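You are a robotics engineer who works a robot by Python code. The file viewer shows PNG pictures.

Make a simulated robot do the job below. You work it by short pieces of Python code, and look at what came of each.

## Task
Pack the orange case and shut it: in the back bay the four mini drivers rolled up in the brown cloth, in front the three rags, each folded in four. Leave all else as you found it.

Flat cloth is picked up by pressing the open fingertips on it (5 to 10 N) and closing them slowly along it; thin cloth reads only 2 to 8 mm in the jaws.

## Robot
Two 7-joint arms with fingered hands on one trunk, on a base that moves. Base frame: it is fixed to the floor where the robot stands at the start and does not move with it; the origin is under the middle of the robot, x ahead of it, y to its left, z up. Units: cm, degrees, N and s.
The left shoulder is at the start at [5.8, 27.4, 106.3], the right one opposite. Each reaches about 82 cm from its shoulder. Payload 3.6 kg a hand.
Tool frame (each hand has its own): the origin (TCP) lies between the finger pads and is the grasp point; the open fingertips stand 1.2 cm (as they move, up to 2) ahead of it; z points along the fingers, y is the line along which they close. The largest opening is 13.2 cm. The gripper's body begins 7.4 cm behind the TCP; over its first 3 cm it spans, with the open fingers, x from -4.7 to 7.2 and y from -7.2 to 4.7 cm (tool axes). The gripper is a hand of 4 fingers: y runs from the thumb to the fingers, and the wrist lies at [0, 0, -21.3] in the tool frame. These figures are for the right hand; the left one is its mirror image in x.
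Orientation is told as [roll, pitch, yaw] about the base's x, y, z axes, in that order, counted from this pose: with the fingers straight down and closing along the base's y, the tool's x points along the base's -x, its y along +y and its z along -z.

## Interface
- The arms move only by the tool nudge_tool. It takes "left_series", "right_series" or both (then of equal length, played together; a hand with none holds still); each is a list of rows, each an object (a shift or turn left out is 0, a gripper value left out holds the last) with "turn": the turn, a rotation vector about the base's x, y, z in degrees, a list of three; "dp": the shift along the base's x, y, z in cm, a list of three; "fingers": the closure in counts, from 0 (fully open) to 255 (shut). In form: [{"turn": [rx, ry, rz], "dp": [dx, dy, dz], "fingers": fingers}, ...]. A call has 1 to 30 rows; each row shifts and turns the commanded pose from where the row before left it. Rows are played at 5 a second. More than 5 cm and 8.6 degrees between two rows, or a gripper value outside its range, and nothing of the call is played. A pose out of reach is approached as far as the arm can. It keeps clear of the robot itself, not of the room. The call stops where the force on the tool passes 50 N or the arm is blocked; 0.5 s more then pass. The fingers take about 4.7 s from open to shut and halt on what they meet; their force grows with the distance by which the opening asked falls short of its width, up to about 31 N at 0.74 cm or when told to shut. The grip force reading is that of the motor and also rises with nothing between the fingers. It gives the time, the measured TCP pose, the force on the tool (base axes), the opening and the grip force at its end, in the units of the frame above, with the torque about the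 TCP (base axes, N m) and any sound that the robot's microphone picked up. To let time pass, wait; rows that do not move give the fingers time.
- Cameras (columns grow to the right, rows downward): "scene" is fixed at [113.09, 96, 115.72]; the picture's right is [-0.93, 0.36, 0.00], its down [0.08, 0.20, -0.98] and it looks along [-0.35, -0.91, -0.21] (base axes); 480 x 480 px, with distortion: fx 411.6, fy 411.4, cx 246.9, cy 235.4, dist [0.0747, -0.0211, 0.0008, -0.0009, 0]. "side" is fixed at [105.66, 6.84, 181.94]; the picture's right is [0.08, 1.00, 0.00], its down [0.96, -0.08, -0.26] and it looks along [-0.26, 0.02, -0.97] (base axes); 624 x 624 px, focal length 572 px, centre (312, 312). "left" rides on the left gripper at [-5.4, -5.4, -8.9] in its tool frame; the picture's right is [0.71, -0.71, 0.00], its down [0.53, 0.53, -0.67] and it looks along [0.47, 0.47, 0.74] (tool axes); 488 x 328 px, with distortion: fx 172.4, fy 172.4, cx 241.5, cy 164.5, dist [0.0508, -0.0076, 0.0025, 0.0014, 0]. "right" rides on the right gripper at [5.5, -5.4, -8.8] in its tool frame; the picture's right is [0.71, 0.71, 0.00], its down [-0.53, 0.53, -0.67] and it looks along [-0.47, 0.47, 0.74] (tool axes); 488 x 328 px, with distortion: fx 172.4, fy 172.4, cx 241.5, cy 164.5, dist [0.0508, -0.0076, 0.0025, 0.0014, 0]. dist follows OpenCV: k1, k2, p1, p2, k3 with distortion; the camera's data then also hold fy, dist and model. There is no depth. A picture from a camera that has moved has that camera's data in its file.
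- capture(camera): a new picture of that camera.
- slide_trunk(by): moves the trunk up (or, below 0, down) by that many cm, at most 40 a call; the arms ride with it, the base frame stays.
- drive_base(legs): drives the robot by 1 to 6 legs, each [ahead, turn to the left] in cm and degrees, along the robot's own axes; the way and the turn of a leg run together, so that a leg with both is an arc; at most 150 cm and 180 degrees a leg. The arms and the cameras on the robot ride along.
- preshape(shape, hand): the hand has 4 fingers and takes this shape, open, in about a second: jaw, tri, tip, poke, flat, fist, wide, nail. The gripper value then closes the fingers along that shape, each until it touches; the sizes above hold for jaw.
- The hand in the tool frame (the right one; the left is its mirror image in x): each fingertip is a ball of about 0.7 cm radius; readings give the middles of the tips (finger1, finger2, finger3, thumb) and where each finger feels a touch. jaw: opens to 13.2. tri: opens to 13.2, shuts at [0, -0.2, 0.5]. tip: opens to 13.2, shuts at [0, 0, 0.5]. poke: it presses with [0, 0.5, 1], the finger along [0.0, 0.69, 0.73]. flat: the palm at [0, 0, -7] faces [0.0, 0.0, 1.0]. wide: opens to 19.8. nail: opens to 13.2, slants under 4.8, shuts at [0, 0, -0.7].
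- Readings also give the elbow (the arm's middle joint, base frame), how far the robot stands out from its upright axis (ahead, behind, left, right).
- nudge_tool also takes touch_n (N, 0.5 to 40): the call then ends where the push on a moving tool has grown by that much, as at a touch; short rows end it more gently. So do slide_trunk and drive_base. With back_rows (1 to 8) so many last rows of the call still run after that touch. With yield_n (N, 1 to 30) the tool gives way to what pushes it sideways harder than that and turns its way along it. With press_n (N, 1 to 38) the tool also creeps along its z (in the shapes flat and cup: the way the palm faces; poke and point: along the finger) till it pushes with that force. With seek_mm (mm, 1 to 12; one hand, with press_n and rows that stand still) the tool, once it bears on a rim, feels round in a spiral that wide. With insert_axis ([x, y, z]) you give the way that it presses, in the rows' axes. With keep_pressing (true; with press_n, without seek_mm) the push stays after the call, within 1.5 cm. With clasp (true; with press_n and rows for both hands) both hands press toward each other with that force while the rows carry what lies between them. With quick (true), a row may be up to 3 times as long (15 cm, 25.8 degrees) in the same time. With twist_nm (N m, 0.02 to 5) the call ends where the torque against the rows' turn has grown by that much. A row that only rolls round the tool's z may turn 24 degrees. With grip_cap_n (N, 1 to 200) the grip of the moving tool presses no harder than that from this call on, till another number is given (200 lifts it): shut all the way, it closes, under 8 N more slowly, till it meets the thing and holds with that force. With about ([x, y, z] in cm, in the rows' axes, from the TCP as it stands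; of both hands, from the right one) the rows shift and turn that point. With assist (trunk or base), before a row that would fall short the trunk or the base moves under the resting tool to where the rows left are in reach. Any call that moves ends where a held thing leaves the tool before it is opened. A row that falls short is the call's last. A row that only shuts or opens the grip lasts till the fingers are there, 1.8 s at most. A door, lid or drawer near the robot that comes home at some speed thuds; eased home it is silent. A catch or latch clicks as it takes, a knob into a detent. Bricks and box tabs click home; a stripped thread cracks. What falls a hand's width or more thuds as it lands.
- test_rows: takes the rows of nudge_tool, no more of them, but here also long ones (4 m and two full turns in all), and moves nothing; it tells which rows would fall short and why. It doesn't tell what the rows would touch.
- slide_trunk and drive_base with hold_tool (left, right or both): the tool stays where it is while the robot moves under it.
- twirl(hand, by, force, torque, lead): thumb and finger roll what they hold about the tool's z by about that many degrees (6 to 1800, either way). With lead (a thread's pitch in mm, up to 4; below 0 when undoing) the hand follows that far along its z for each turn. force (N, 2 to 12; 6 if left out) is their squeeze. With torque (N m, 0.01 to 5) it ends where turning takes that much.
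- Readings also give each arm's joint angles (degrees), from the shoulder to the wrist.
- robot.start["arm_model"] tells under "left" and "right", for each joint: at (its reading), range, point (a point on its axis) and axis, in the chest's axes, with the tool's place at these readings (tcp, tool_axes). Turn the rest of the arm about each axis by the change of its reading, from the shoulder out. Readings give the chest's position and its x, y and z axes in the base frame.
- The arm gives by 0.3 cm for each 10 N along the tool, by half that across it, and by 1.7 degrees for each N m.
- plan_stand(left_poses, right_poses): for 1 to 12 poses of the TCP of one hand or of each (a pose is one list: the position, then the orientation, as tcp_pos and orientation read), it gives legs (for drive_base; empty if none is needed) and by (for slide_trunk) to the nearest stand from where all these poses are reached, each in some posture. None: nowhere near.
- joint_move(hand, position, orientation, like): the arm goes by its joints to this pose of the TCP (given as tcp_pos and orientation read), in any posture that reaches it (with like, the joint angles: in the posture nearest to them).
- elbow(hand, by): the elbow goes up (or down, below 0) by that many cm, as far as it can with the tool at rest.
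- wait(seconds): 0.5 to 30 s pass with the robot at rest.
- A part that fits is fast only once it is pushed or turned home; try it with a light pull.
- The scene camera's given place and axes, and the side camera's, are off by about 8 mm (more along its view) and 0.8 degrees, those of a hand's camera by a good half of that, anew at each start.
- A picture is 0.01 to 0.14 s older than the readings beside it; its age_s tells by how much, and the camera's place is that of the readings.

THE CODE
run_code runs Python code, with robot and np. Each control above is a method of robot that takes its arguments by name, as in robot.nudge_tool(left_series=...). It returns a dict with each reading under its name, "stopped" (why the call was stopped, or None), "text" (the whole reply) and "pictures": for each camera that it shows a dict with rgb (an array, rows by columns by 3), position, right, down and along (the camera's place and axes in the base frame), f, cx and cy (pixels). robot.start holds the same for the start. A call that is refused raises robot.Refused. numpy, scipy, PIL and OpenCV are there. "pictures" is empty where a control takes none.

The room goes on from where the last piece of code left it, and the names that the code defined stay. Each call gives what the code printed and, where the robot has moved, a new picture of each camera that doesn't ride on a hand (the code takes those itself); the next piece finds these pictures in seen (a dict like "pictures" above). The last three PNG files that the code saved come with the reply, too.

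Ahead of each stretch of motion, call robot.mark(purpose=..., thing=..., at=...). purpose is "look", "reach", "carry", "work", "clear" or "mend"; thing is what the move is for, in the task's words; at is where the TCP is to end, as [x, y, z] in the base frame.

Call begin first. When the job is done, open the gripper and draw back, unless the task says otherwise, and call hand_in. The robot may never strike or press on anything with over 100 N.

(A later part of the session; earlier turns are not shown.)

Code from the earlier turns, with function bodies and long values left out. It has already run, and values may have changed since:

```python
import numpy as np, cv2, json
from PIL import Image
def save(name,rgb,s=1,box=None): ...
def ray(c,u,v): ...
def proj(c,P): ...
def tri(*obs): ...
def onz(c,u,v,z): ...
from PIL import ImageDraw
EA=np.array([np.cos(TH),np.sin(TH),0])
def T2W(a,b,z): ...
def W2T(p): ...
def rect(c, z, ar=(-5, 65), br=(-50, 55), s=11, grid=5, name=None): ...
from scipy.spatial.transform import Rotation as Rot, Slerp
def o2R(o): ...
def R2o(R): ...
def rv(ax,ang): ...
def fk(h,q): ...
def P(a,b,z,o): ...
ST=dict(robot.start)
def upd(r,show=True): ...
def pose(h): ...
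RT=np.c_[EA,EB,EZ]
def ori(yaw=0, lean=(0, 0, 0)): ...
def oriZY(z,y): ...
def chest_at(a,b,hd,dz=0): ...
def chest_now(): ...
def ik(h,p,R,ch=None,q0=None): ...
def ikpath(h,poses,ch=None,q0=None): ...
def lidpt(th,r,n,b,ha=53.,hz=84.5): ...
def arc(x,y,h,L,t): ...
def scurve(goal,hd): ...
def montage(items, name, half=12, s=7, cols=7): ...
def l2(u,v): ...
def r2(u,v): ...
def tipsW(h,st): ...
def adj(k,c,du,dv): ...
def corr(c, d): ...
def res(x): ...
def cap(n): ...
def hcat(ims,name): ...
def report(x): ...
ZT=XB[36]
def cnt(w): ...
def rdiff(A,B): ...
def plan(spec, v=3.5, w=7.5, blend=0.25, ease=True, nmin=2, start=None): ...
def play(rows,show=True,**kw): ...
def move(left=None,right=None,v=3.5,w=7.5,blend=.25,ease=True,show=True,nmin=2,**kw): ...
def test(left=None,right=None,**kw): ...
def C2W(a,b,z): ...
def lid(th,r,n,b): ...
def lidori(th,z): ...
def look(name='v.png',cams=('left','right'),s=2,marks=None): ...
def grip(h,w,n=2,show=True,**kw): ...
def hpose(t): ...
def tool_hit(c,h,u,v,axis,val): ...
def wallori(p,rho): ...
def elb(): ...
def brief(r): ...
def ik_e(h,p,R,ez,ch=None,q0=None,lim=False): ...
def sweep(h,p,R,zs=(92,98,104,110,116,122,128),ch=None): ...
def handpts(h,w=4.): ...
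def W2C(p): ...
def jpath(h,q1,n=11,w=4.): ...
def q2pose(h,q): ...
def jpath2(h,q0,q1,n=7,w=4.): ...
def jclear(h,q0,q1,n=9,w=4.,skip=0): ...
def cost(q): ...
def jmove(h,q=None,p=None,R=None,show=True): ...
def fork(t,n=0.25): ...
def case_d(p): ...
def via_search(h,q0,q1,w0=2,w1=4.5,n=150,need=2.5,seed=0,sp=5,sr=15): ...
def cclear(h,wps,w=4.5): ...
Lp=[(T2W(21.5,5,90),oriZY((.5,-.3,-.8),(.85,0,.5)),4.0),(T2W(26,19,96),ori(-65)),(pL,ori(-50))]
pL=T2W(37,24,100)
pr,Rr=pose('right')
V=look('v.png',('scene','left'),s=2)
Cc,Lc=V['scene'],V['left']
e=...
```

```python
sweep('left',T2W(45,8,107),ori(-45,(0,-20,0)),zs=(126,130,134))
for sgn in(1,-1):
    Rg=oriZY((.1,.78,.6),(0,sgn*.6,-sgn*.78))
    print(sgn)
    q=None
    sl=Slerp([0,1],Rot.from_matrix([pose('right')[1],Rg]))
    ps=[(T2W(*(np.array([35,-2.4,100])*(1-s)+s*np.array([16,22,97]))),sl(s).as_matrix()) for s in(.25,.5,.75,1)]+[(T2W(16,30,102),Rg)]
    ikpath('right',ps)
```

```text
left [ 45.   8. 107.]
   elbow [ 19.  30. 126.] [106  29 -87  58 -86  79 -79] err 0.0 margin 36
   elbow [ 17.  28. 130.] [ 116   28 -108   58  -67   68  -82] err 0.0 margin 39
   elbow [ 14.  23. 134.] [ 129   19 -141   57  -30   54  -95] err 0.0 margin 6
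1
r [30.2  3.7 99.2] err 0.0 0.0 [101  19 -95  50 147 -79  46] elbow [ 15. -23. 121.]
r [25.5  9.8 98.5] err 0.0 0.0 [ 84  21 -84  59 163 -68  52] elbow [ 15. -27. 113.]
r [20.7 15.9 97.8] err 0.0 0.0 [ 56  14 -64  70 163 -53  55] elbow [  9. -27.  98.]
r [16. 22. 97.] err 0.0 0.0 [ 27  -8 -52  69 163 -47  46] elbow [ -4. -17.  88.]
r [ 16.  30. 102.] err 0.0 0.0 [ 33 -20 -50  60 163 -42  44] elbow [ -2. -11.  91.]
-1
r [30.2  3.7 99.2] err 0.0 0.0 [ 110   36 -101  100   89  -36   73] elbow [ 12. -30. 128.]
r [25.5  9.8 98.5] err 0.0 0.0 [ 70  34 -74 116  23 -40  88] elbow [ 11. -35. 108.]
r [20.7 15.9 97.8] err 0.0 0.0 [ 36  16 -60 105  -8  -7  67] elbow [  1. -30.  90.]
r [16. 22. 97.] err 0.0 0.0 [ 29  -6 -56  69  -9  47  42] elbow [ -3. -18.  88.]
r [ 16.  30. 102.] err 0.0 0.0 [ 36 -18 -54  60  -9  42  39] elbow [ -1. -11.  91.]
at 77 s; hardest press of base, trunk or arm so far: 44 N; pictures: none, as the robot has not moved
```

```python
def both_clear(spec,w=(4.5,13)):
    rows=plan(spec);P={h:list(pose(h)) for h in('left','right')};out=[]
    for k in range(len(next(iter(rows.values())))):
        W={}
        for h,ww in zip(('left','right'),w):
            if h+'_series' in rows:
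                r=rows[h+'_series'][k];P[h][0]=P[h][0]+r['dp'];P[h][1]=Rot.from_rotvec(np.radians(r['turn'])).as_matrix()@P[h][1]
            H=handpts(h,ww);W[h]=(P[h][0]+H[:,:3]@P[h][1].T,H[:,3])
        (a,ra),(b,rb)=W['left'],W['right']
        out.append(((np.linalg.norm(a[:,None]-b[None],axis=2)-ra[:,None]-rb).min(),min(case_d(p)-r for p,r in zip(a,ra)),min(case_d(p)-r for p,r in zip(b,rb)),(a[:,2]-ra).min()-ZT,(b[:,2]-rb).min()-ZT))
    print('min hands, caseL, caseR, tableL, tableR',np.array(out).min(0).round(1))
zg=np.array([-.25,.85,-.45])
Rg=oriZY(zg,(.7,.5,.5));print(np.round(RT.T@Rg,2))
Lp=[(T2W(43,22,111),ori(-45,(0,-15,0))),(T2W(48,10,113),ori(-45,(0,-25,0)))]
Rp=[(T2W(29,2,100),Slerp([0,1],Rot.from_matrix([pose('right')[1],Rg]))(.5).as_matrix()),(T2W(24,13,99),Rg)]
both_clear({'left':Lp,'right':Rp});test(left=Lp,right=Rp);test(right=Rp+[(T2W(20,30,97),Rg)])
sweep('left',*Lp[-1],zs=(126,130,134))
```

```text
[[-0.66  0.71 -0.25]
 [ 0.19  0.48  0.86]
 [ 0.73  0.51 -0.45]]
min hands, caseL, caseR, tableL, tableR [10.8 13.1  4.  21.4 13.8]
13 rows: every row is in reach
left fingertips at the last pose, as now bent (base frame): [[131.6, 26.2, 116.6], [126.5, 34.1, 113.3], [117.4, 37.6, 110.8], [123.7, 29.8, 111.7]]
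right fingertips at the last pose, as now bent (base frame): [[94.5, 31.3, 106.4], [102.3, 33.3, 100.3], [107.5, 29.6, 92.4], [98.6, 29.9, 97.3]]
18 rows: every row is in reach
right fingertips at the last pose, as now bent (base frame): [[87.8, 47.4, 104.4], [95.6, 49.4, 98.2], [100.9, 45.8, 90.4], [92.0, 46.0, 95.2]]
left [ 48.  10. 113.]
   elbow [ 19.  30. 126.] [105  29 -74  50 -98  85 -86] err 0.0 margin 30
   elbow [ 17.  29. 130.] [115  30 -97  50 -76  74 -87] err 0.0 margin 41
   elbow [ 15.  26. 134.] [ 126   24 -130   50  -44   62  -95] err 0.0 margin 17
at 77 s; hardest press of base, trunk or arm so far: 44 N; pictures: scene, side
```

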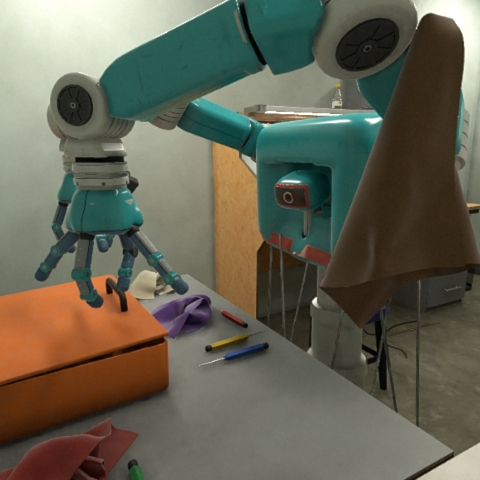

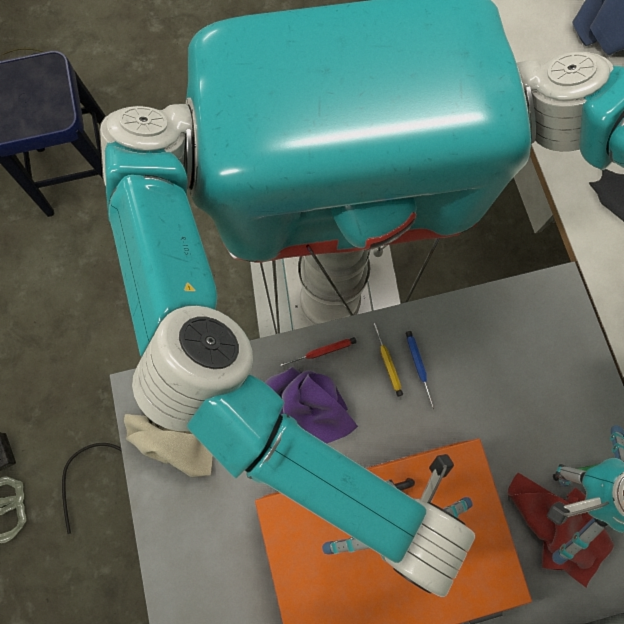

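```python
robot.mark(purpose='mend',thing='brown cloth caught at the left elbow',at=T2W(22,28,99).tolist())
Rp[0]=Rp[0]+(7,)
r=move(left=Lp,right=Rp,v=2.5)
upd(robot.wait(seconds=1.5),False)
V=look('v.png',('scene','right'),s=2)
```

```text
t=79.6 stopped=None
 l: T[48.01, 9.93, 112.97] o[18.2, -17.1, -38.7] F[-0.2, -0.3, 0.1] open 4.09 g 0.1 q[119, 29, -107, 50, -67, 71, -88]
 r: T[24.07, 13.04, 98.99] o[48.6, 46.8, -7.1] F[-0.5, -0.9, 0.5] open 6.88 g 0.0 q[78, 26, -72, 80, 136, -48, -13]
elbows [ 16.5  28.1 131.5] [ 13.8 -29.5 110.9]
at 82 s; hardest press of base, trunk or arm so far: 44 N; pictures: scene, side, v.png
```

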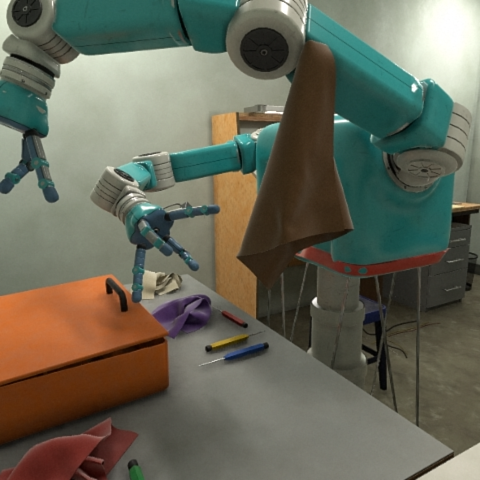

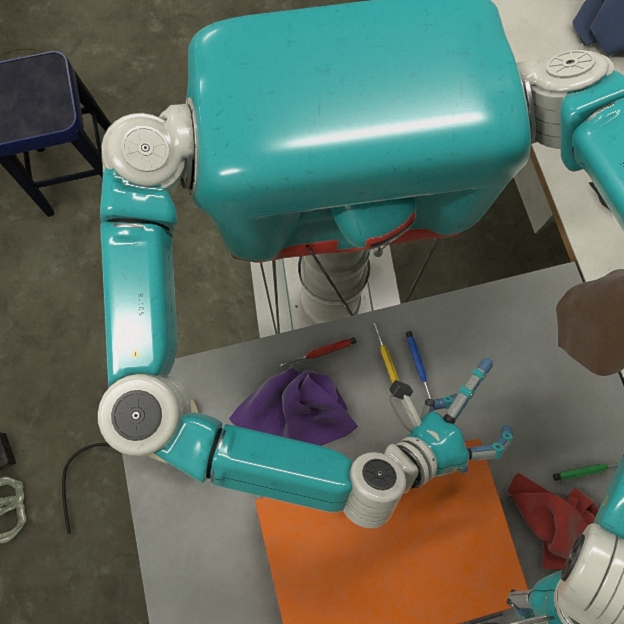

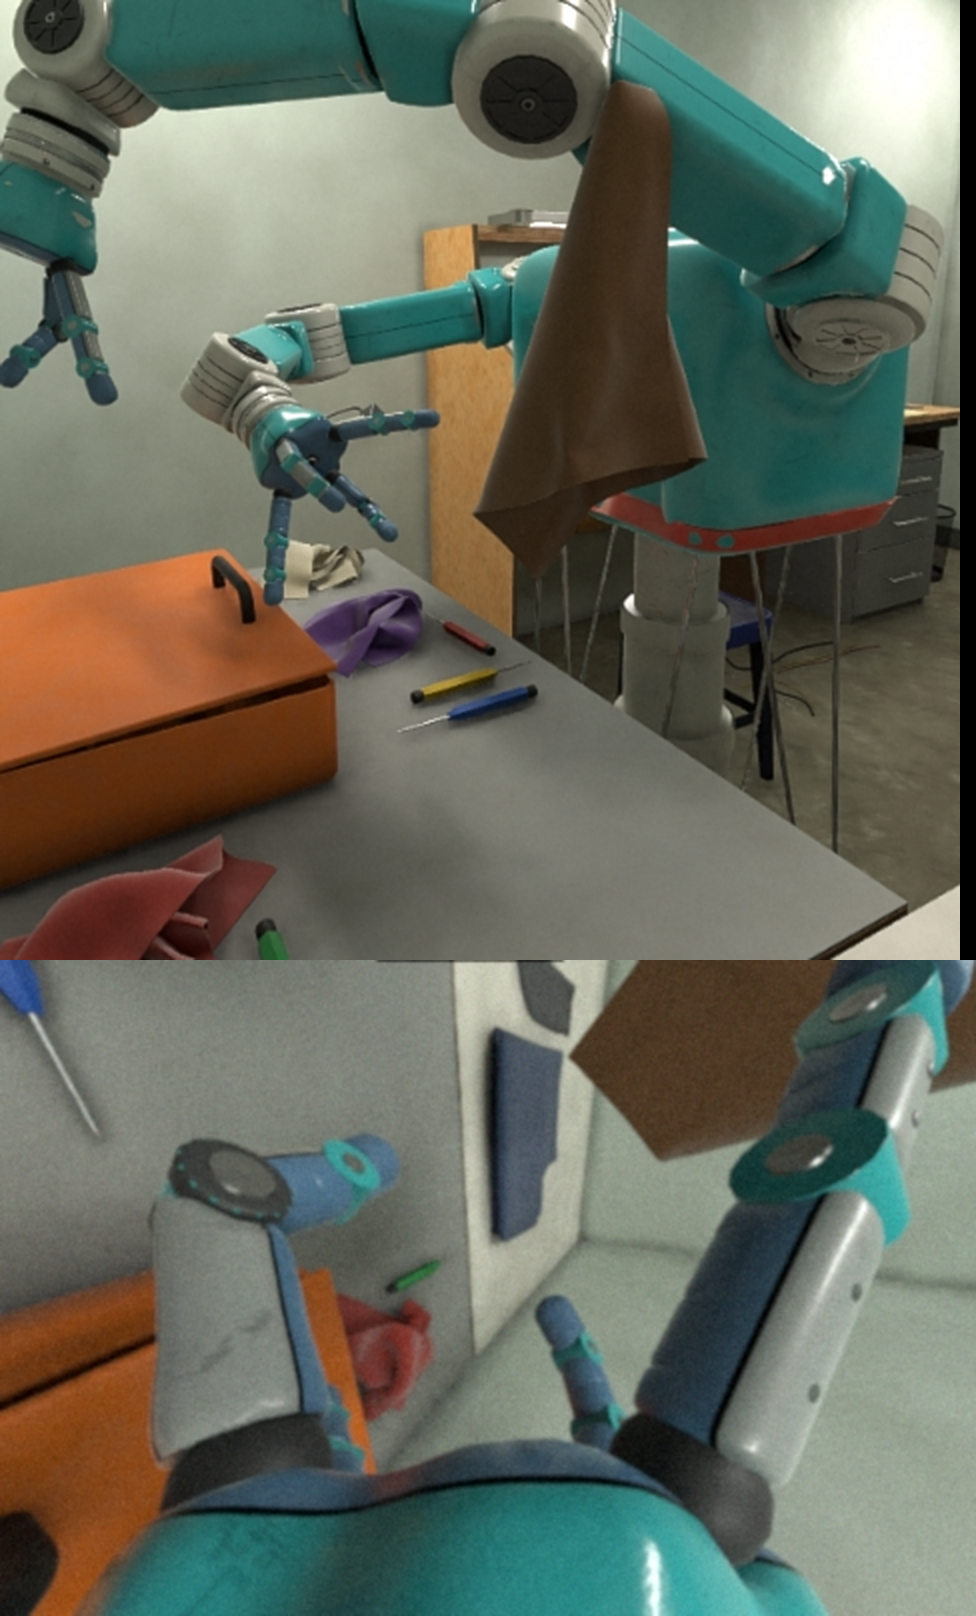

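```python
Cc,Rc_=V['scene'],V['right'];Sc=cap('side')
def h2(u,v):return(u/2-.25,v/2-.25)
A,e=tri((Cc,*h2(535,578)),(Rc_,*h2(569,96)));print(W2T(A).round(1),e,proj(Sc,A))
B,e=tri((Cc,*h2(475,515)),(Rc_,*h2(661,200)));print(W2T(B).round(1),e,proj(Sc,B))
for uv in[(557,305),(557,343),(600,375),(580,280),(620,270)]: print(uv,W2T(onz(Sc,*uv,100)).round(1),W2T(onz(Sc,*uv,104)).round(1))
save('s.png',Sc['rgb'],6,(500,230,624,420))
```

```text
[16.8 28.4 96.9] [0.11, 0.11] [[555.99287693 346.7699746 ]]
[ 22.7  30.7 102.8] [0.07, 0.07] [[603.82263013 375.33016708]]
(557, 305) [ 11.2  29.3 100. ] [ 11.8  27.3 104. ]
(557, 343) [ 16.6  27.3 100. ] [ 17.   25.4 104. ]
(600, 375) [ 22.5  31.7 100. ] [ 22.6  29.5 104. ]
(580, 280) [  8.3  34.  100. ] [  9.1  31.7 104. ]
(620, 270) [  8.2  40.4 100. ] [  9.1  37.8 104. ]
at 82 s; hardest press of base, trunk or arm so far: 44 N; pictures: s.png
```

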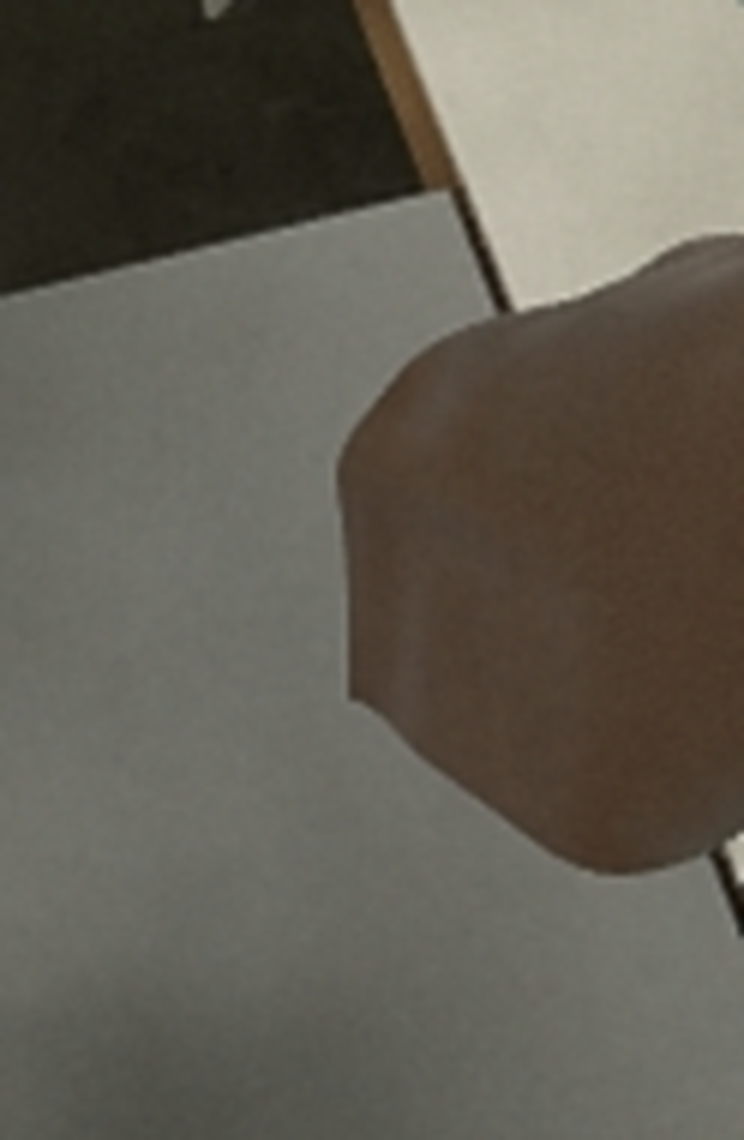

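```python
Rg=oriZY((-.6,.8,-.1),(.8,.6,0));pg=T2W(16.9,29.3,99.1)-0.5*Rg[:,2]
Rp=[(pg-6*Rg[:,2],Rg,7.5),(pg,Rg)]
both_clear({'right':Rp},(4.5,7.5));r=test(right=Rp)
if 'every row' in r['text']:
    move(right=Rp,v=2.5);V=look('v.png',('scene','right'),s=2)
    save('s.png',cap('side')['rgb'],6,(480,260,624,440))
```

```text
min hands, caseL, caseR, tableL, tableR [ 9.1 22.6  2.8 32.  11.4]
10 rows: right hand would fall short: row 7, 8, 9, 10 (row 7: the arm would meet the robot's body; short by 1.1 cm and 3.0 degrees; no clear posture reaches the last pose from here; it does with the base 10.0 cm ahead and 0.0 to the left; it does with the tool turned by [1.0, -1.0, -15.0] degrees about the base axes; with assist the robot looks for a place from which the rows are in reach)
right fingertips at the last pose, as now bent (base frame): [[91.3, 45.8, 108.8], [93.8, 49.1, 99.1], [92.7, 44.5, 89.7], [88.1, 43.2, 99.1]]
at 82 s; hardest press of base, trunk or arm so far: 44 N; pictures: scene, side
```

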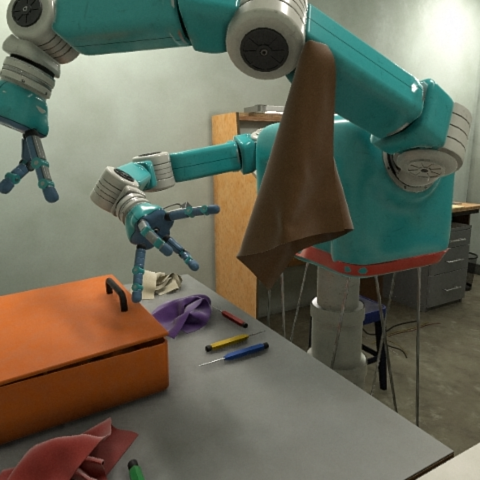

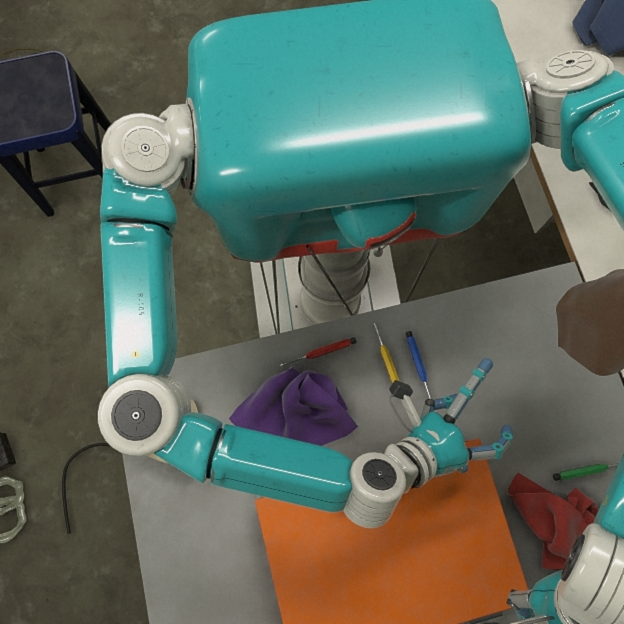

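```python
Lp=[(T2W(46,-3,114),ori(-58,(0,-25,0)))]
Rg=oriZY((-.42,.9,-.08),(.9,.42,0))
Rp=[(T2W(20.5,12.5,99.5),Rg,7.5)]
both_clear({'left':Lp,'right':Rp},(4.5,7.5));r=test(left=Lp,right=Rp);r2_=test(right=Rp+[(T2W(17,22,99),Rg)])
if 'every row' in r['text']:
    move(left=Lp,right=Rp,v=1.6);upd(robot.wait(seconds=1.5),False);V=look('v.png',('scene','right'),s=2)
    V['side']=cap('side');save('s.png',V['side']['rgb'],5,(420,250,624,450))
```

```text
min hands, caseL, caseR, tableL, tableR [10.8 22.7  2.6 32.1 11.7]
8 rows: left hand would fall short: row 6, 7, 8 (row 6: the arm would meet the robot's body; short by 1.5 cm and 2.0 degrees; the last pose is in reach with the trunk moved by 15.0 cm; with assist the robot looks for a place from which the rows are in reach)
left fingertips at the last pose, as now bent (base frame): [[130.4, 11.5, 117.0], [126.9, 20.6, 114.5], [118.8, 26.0, 112.5], [123.3, 17.1, 112.6]]
right fingertips at the last pose, as now bent (base frame): [[97.2, 30.0, 109.1], [100.3, 32.8, 99.5], [98.1, 28.8, 90.0], [93.5, 28.2, 99.5]]
11 rows: every row is in reach
right fingertips at the last pose, as now bent (base frame): [[92.3, 38.8, 108.6], [95.3, 41.6, 99.0], [93.2, 37.6, 89.5], [88.5, 37.1, 99.0]]
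at 82 s; hardest press of base, trunk or arm so far: 44 N; pictures: scene, side
```

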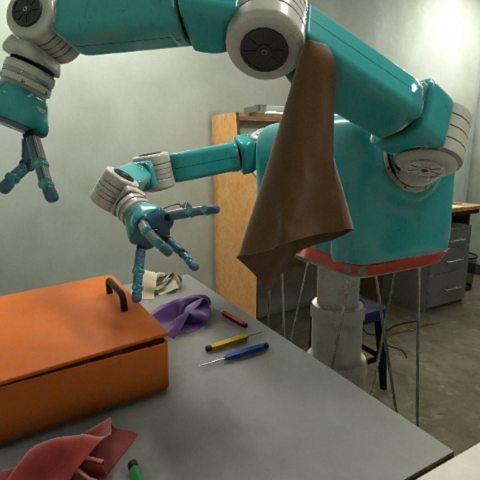

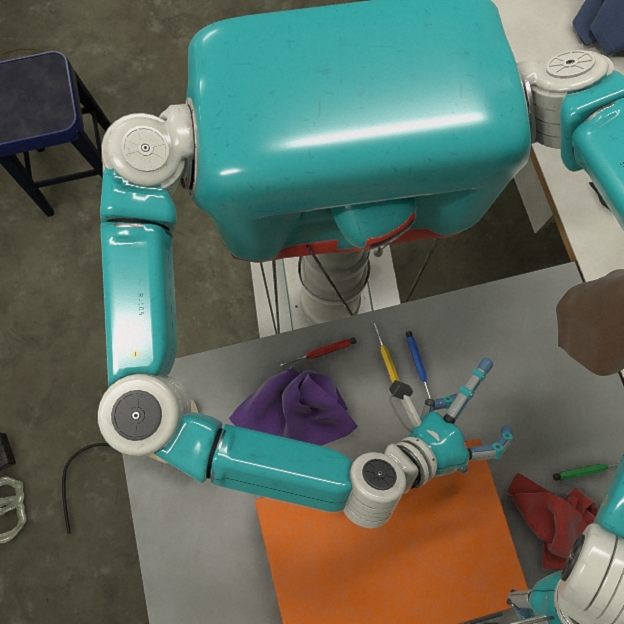

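```python
Lp=[(T2W(46,1.5,113),ori(-54,(0,-25,0)))]
Rg=oriZY((-.45,.89,-.08),(.89,.45,0))
Rp=[(T2W(21.5,14,99.7),Rg,7.5)]
both_clear({'left':Lp,'right':Rp},(4.5,7.5));r=test(left=Lp,right=Rp);r2_=test(right=Rp+[(T2W(17,25,99),Rg)])
if 'every row' in r['text'] and 'every row' in r2_['text']:
    move(left=Lp,right=Rp,v=1.6);upd(robot.wait(seconds=1.5),False);V=look('v.png',('scene','right'),s=2)
    V['side']=cap('side');save('s.png',V['side']['rgb'],5,(420,250,624,450))
```

```text
min hands, caseL, caseR, tableL, tableR [10.3 22.6  2.5 32.1 11.9]
8 rows: every row is in reach
left fingertips at the last pose, as now bent (base frame): [[130.1, 16.4, 116.2], [126.1, 25.2, 113.4], [117.6, 30.0, 111.3], [122.7, 21.4, 111.6]]
right fingertips at the last pose, as now bent (base frame): [[98.0, 31.6, 109.3], [101.0, 34.6, 99.7], [98.9, 30.4, 90.2], [94.3, 29.8, 99.7]]
11 rows: every row is in reach
right fingertips at the last pose, as now bent (base frame): [[91.8, 41.7, 108.6], [94.8, 44.7, 99.0], [92.7, 40.6, 89.5], [88.1, 39.9, 99.0]]
t=83.6 stopped=None
 l: T[46.02, 1.46, 113.01] o[20.9, -14.5, -47.4] F[-0.2, -0.1, 0.3] open 4.09 g 0.0 q[119, 15, -105, 37, -66, 75, -95]
 r: T[21.46, 14.01, 99.76] o[1.7, 85.8, -52.5] F[-0.3, -1.3, 0.5] open 7.43 g 0.1 q[62, 14, -55, 68, 141, -65, 5]
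elbows [ 15.5  20.8 129.6] [ 11.  -26.1 101.6]
at 86 s; hardest press of base, trunk or arm so far: 44 N; pictures: scene, side, v.png, s.png
```

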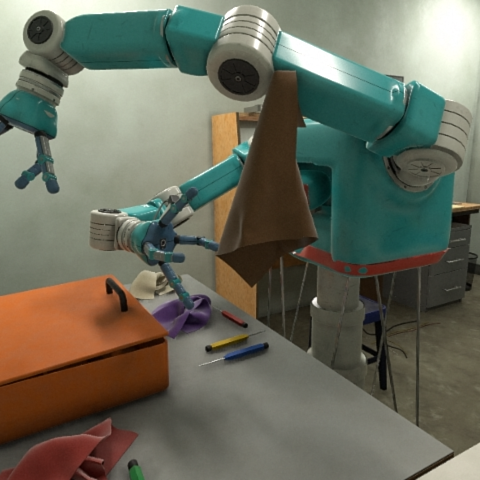

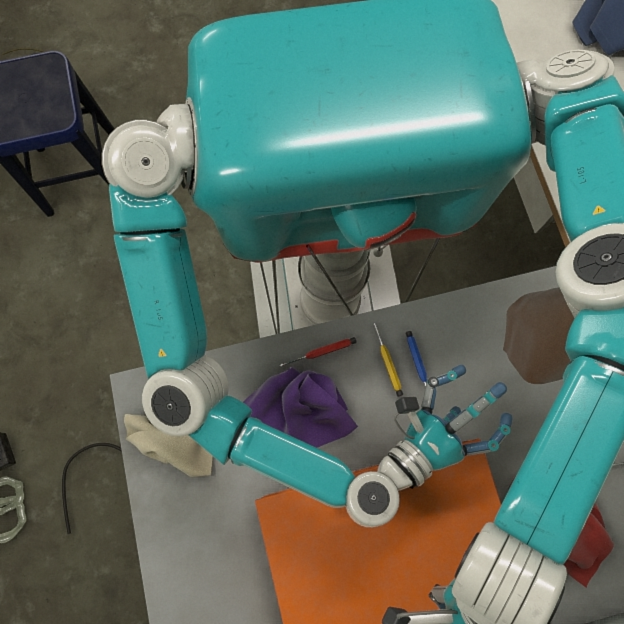

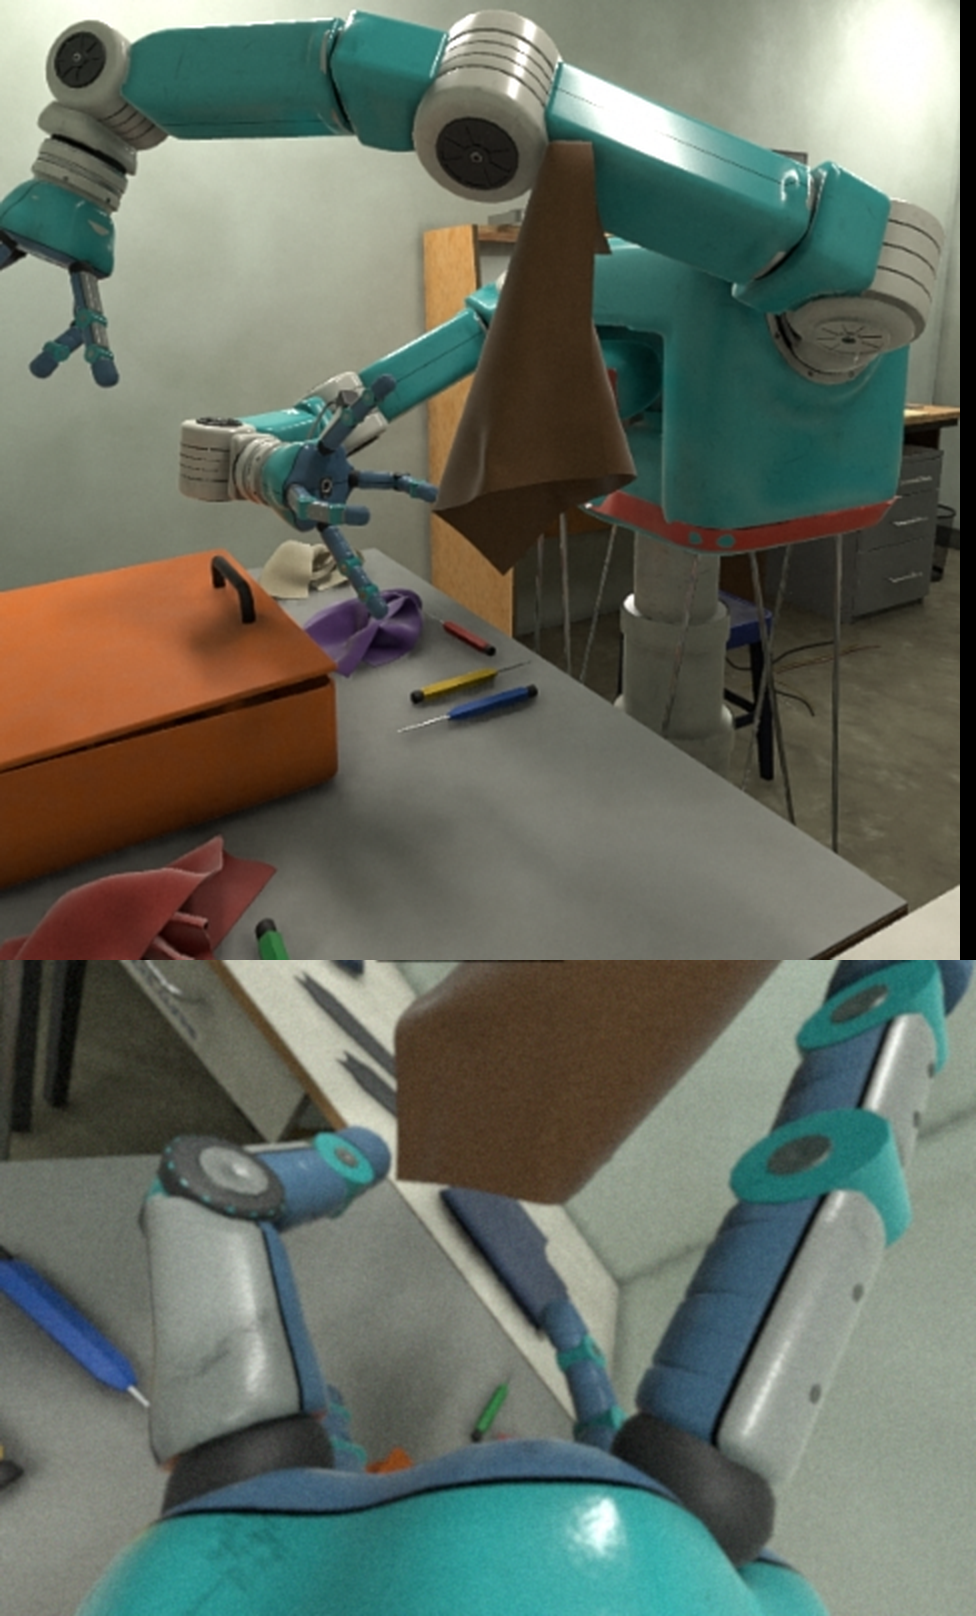

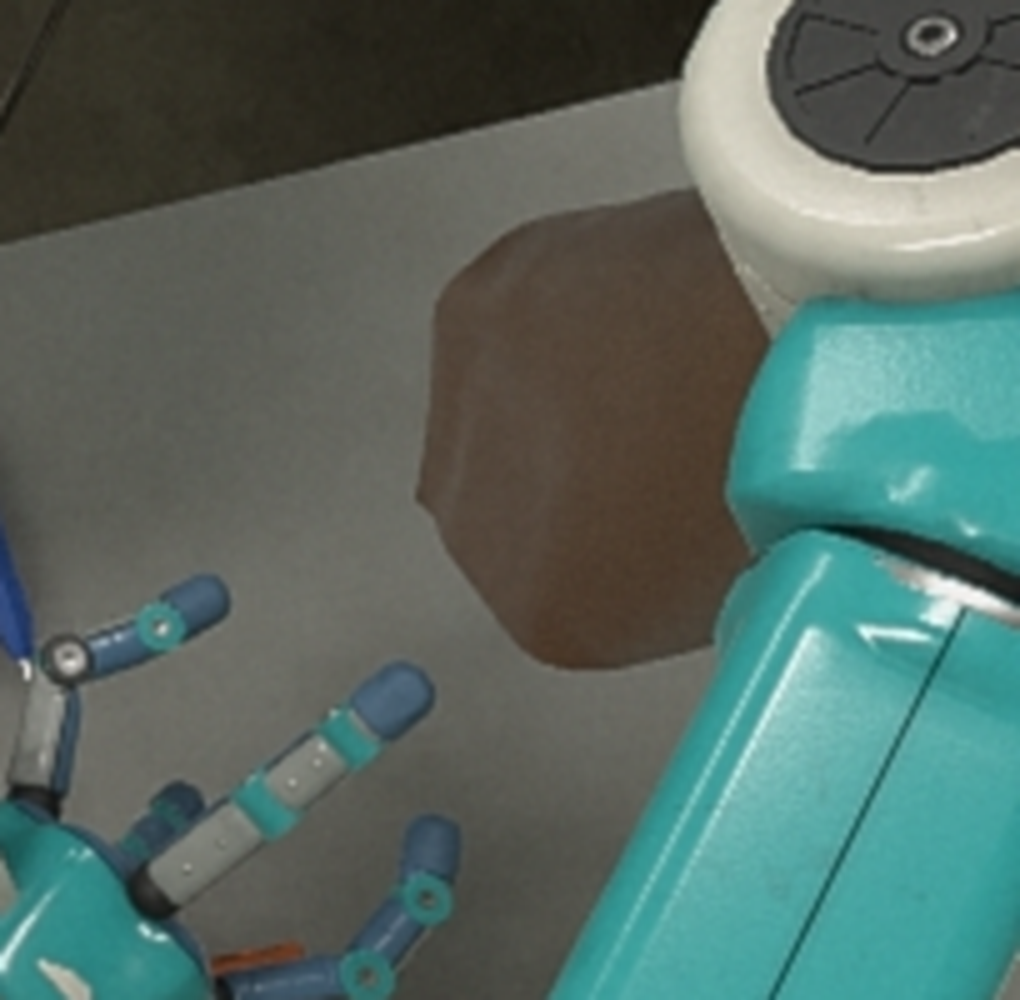

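```python
Cc,Rc_,Sc=V['scene'],V['right'],V['side']
A,e=tri((Cc,*h2(503,574)),(Rc_,*h2(397,219)),(Sc,420+417/5-.4,250+495/5-.4));print(W2T(A).round(1),e)
A2,e=tri((Cc,*h2(503,574)),(Rc_,*h2(397,219)));print(W2T(A2).round(1),e)
pg=A2+RT@np.array([-0.1,0.9,2.1])-0.5*Rg[:,2]
r=move(right=[(pg-3*Rg[:,2]+0.5*EA,Rg),(pg,Rg)],v=1.8);V=look('v.png',('right',),s=2)
V['side']=cap('side');save('s.png',V['side']['rgb'],7,(450,280,590,420))
```

```text
[15.  21.3 94.9] [0.07, 0.07, 0.12]
[15.1 21.2 94.9] [0.02, 0.02]
t=87.9 stopped=None
 l: T[46.02, 1.49, 112.98] o[20.8, -14.6, -47.4] F[-0.3, -0.1, 0.4] open 4.09 g 0.1 q[119, 15, -105, 37, -66, 74, -95]
 r: T[15.14, 21.63, 96.94] o[-2.7, 85.5, -56.8] F[-0.2, -1.2, 0.6] open 7.43 g 0.1 q[59, 6, -60, 73, 135, -54, 8]
elbows [ 15.5  20.8 129.6] [  9.6 -22.1  99. ]
at 89 s; hardest press of base, trunk or arm so far: 44 N; pictures: scene, side, v.png, s.png
```

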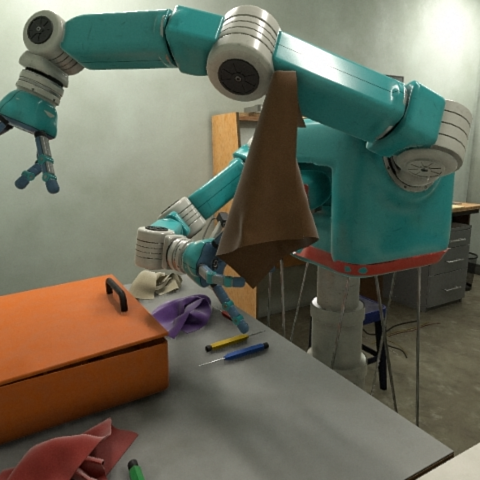

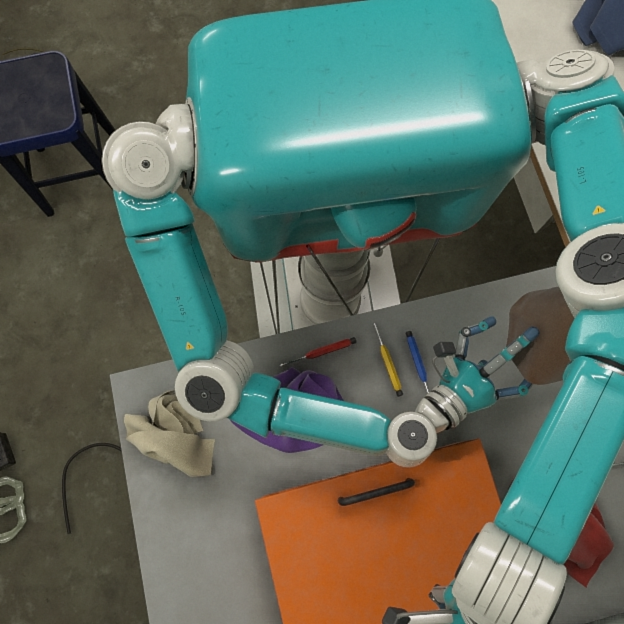

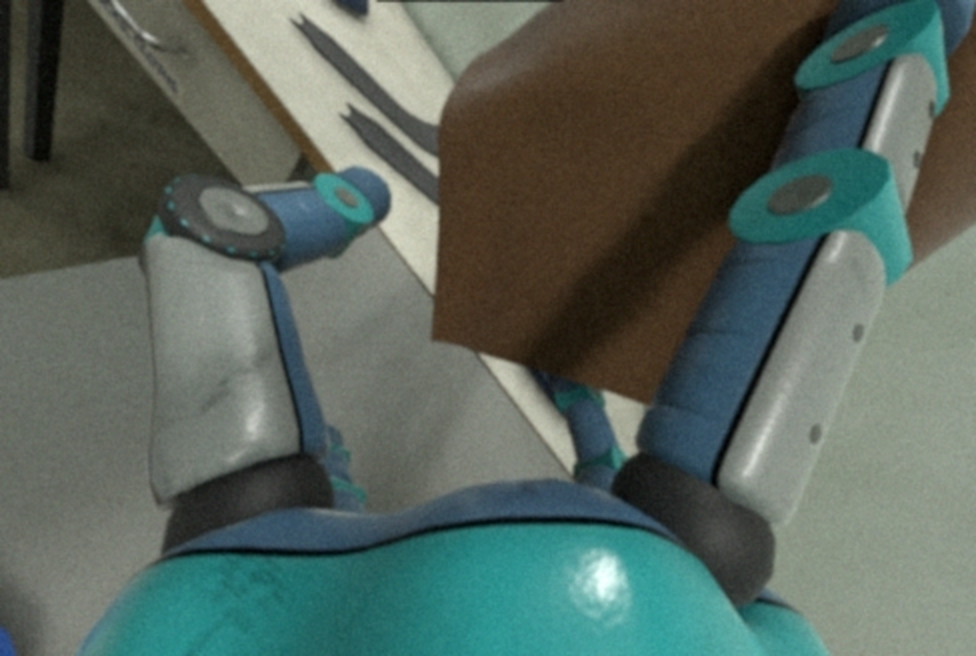

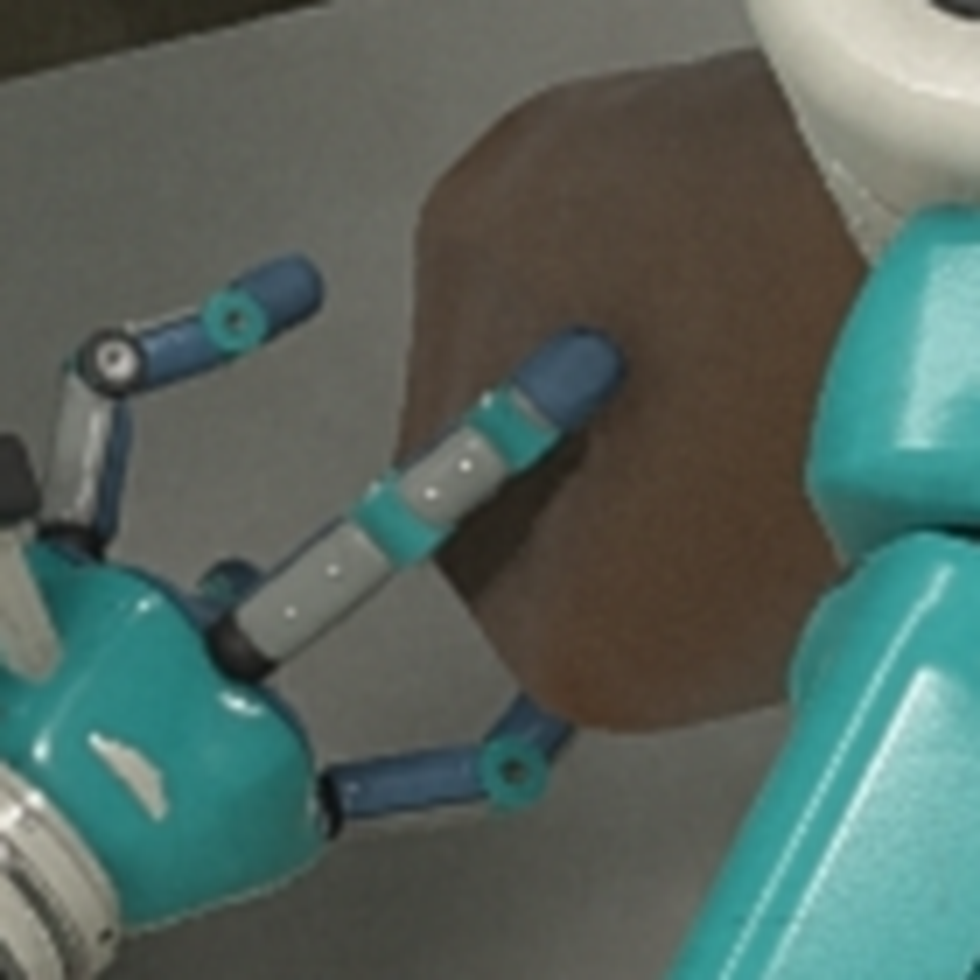

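```python
r=grip('right',0,6,grip_cap_n=12);print(ST['right_fingertips'])
V=look('v.png',('right',),s=2)
```

```text
t=93.1 stopped=None
 l: T[46.02, 1.49, 112.98] o[20.8, -14.6, -47.4] F[-0.3, -0.3, 0.5] open 4.09 g 0.1 q[119, 15, -105, 37, -66, 74, -95]
 r: T[15.18, 21.6, 96.94] o[-2.6, 85.5, -56.8] F[-0.3, -1.3, 0.5] open 0.0 g 12.1 q[59, 6, -60, 73, 135, -54, 7]
  left_mean force: [-0.34, -0.2, 0.43]
  right_mean force: [-0.31, -1.28, 0.57]
elbows [ 15.5  20.8 129.6] [  9.6 -22.1  99. ]
[[7.7, -0.03, 0.32], [0.01, 0.72, 0.99], [-7.7, -0.02, 0.23], [-0.02, -0.51, 0.69]]
at 94 s; hardest press of base, trunk or arm so far: 44 N; pictures: scene, side, v.png
```

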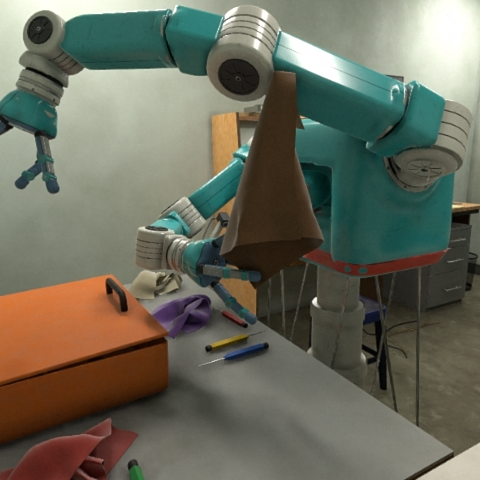

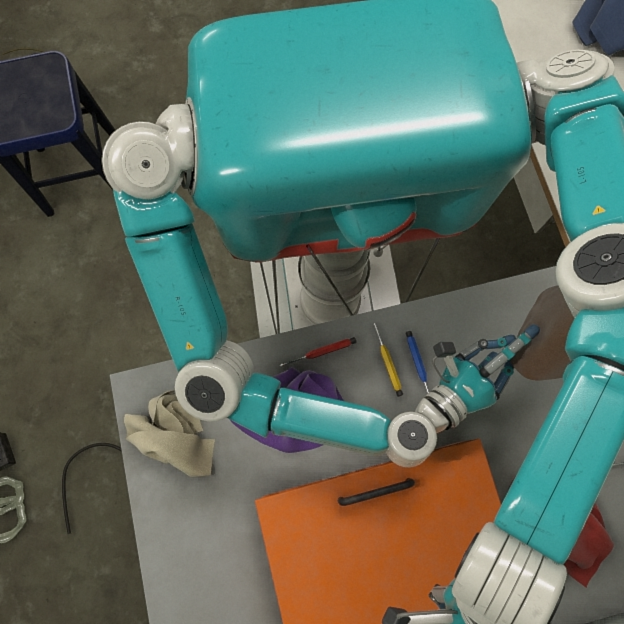

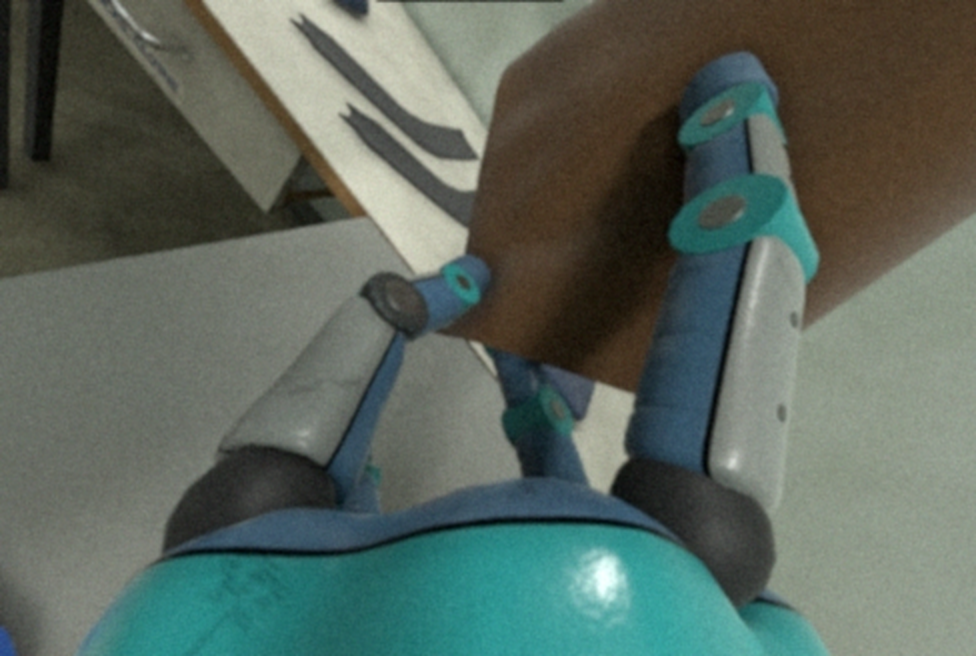

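```python
Lp=[(T2W(44,20,114),ori(-45,(0,-22,0)))]
r=test(left=Lp)
r=move(left=Lp,v=2.0);print(ST['right_fingertips'])
V=look('v.png',('right',),s=2)
```

```text
8 rows: every row is in reach
left fingertips at the last pose, as now bent (base frame): [[126.2, 35.5, 117.4], [120.9, 43.4, 114.2], [111.8, 46.8, 112.2], [118.0, 39.1, 112.8]]
t=96.7 stopped=None
 l: T[44.03, 20.07, 113.93] o[15.8, -15.2, -38.1] F[0.1, 0.1, 0.4] open 4.09 g 0.1 q[122, 49, -109, 74, -68, 69, -87]
 r: T[15.2, 21.65, 96.96] o[-2.7, 85.5, -56.9] F[-0.3, -1.3, 0.5] open 0.0 g 11.9 q[59, 6, -60, 72, 135, -54, 7]
elbows [ 13.8  38.7 134.8] [  9.6 -22.   99. ]
[[7.62, -0.07, 0.35], [0.01, 0.72, 0.99], [-7.58, -0.03, 0.43], [-0.02, -0.51, 0.69]]
at 97 s; hardest press of base, trunk or arm so far: 44 N; pictures: scene, side, v.png
```

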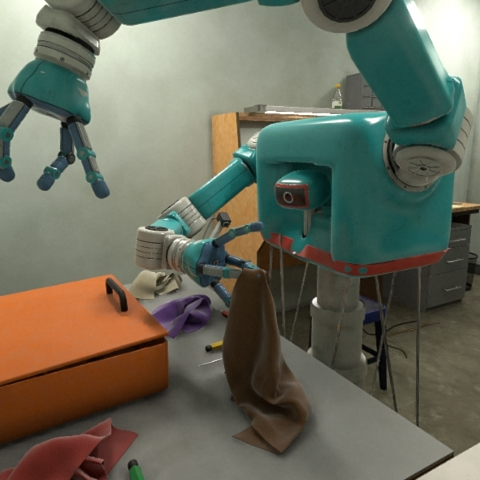

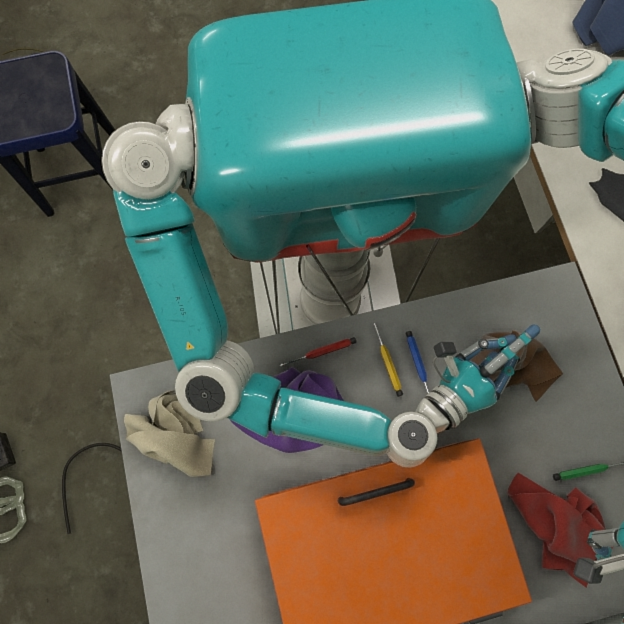

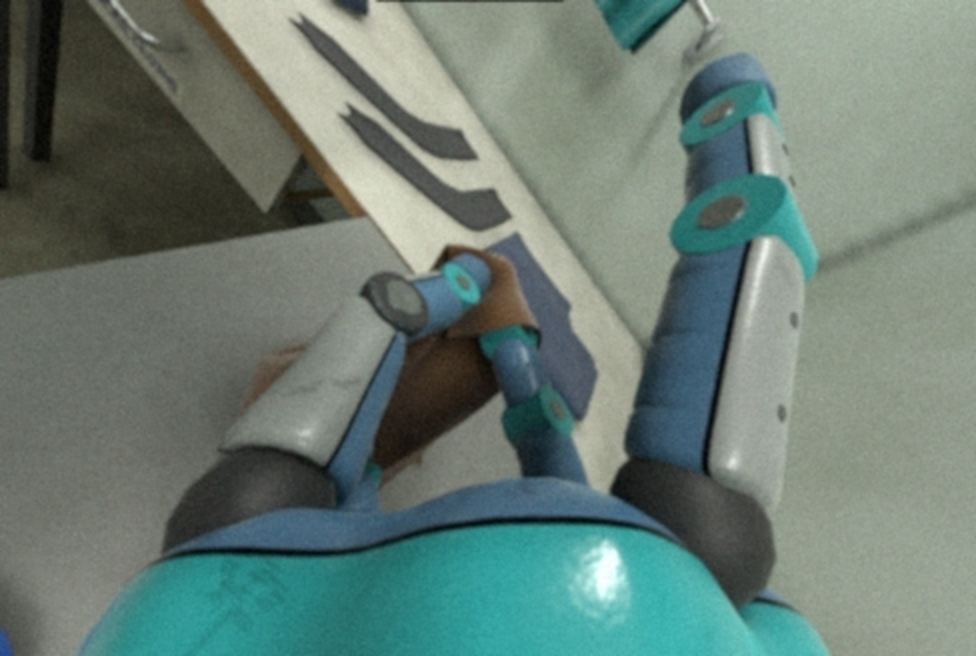

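```python
Cc,Sc=cap('scene'),cap('side')
def zoom(c,box,s,name=None,gain=1.0):
    I=Image.fromarray(np.clip(np.asarray(c['rgb']).astype(float)*gain,0,255).astype(np.uint8)).crop(box);I=I.resize((int(I.width*s),int(I.height*s)),Image.LANCZOS)
    d=ImageDraw.Draw(I)
    for u in range(int(np.ceil(box[0]/10)*10),box[2],10):
        x=(u+.5-box[0])*s;d.line([(x,0),(x,5)],fill=(255,255,0))
        if u%20==0:d.text((x-8,6),str(u),fill=(255,255,0))
    for v in range(int(np.ceil(box[1]/10)*10),box[3],10):
        y=(v+.5-box[1])*s;d.line([(0,y),(5,y)],fill=(255,255,0))
        if v%20==0:d.text((6,y-5),str(v),fill=(255,255,0))
    if name:I.save(name)
    return I
hcat([zoom(Cc,(190,250,340,470),5,gain=1.7),zoom(Sc,(460,300,590,420),6,gain=1.5)],'z.png')
```

```text
at 97 s; hardest press of base, trunk or arm so far: 44 N; pictures: z.png
```

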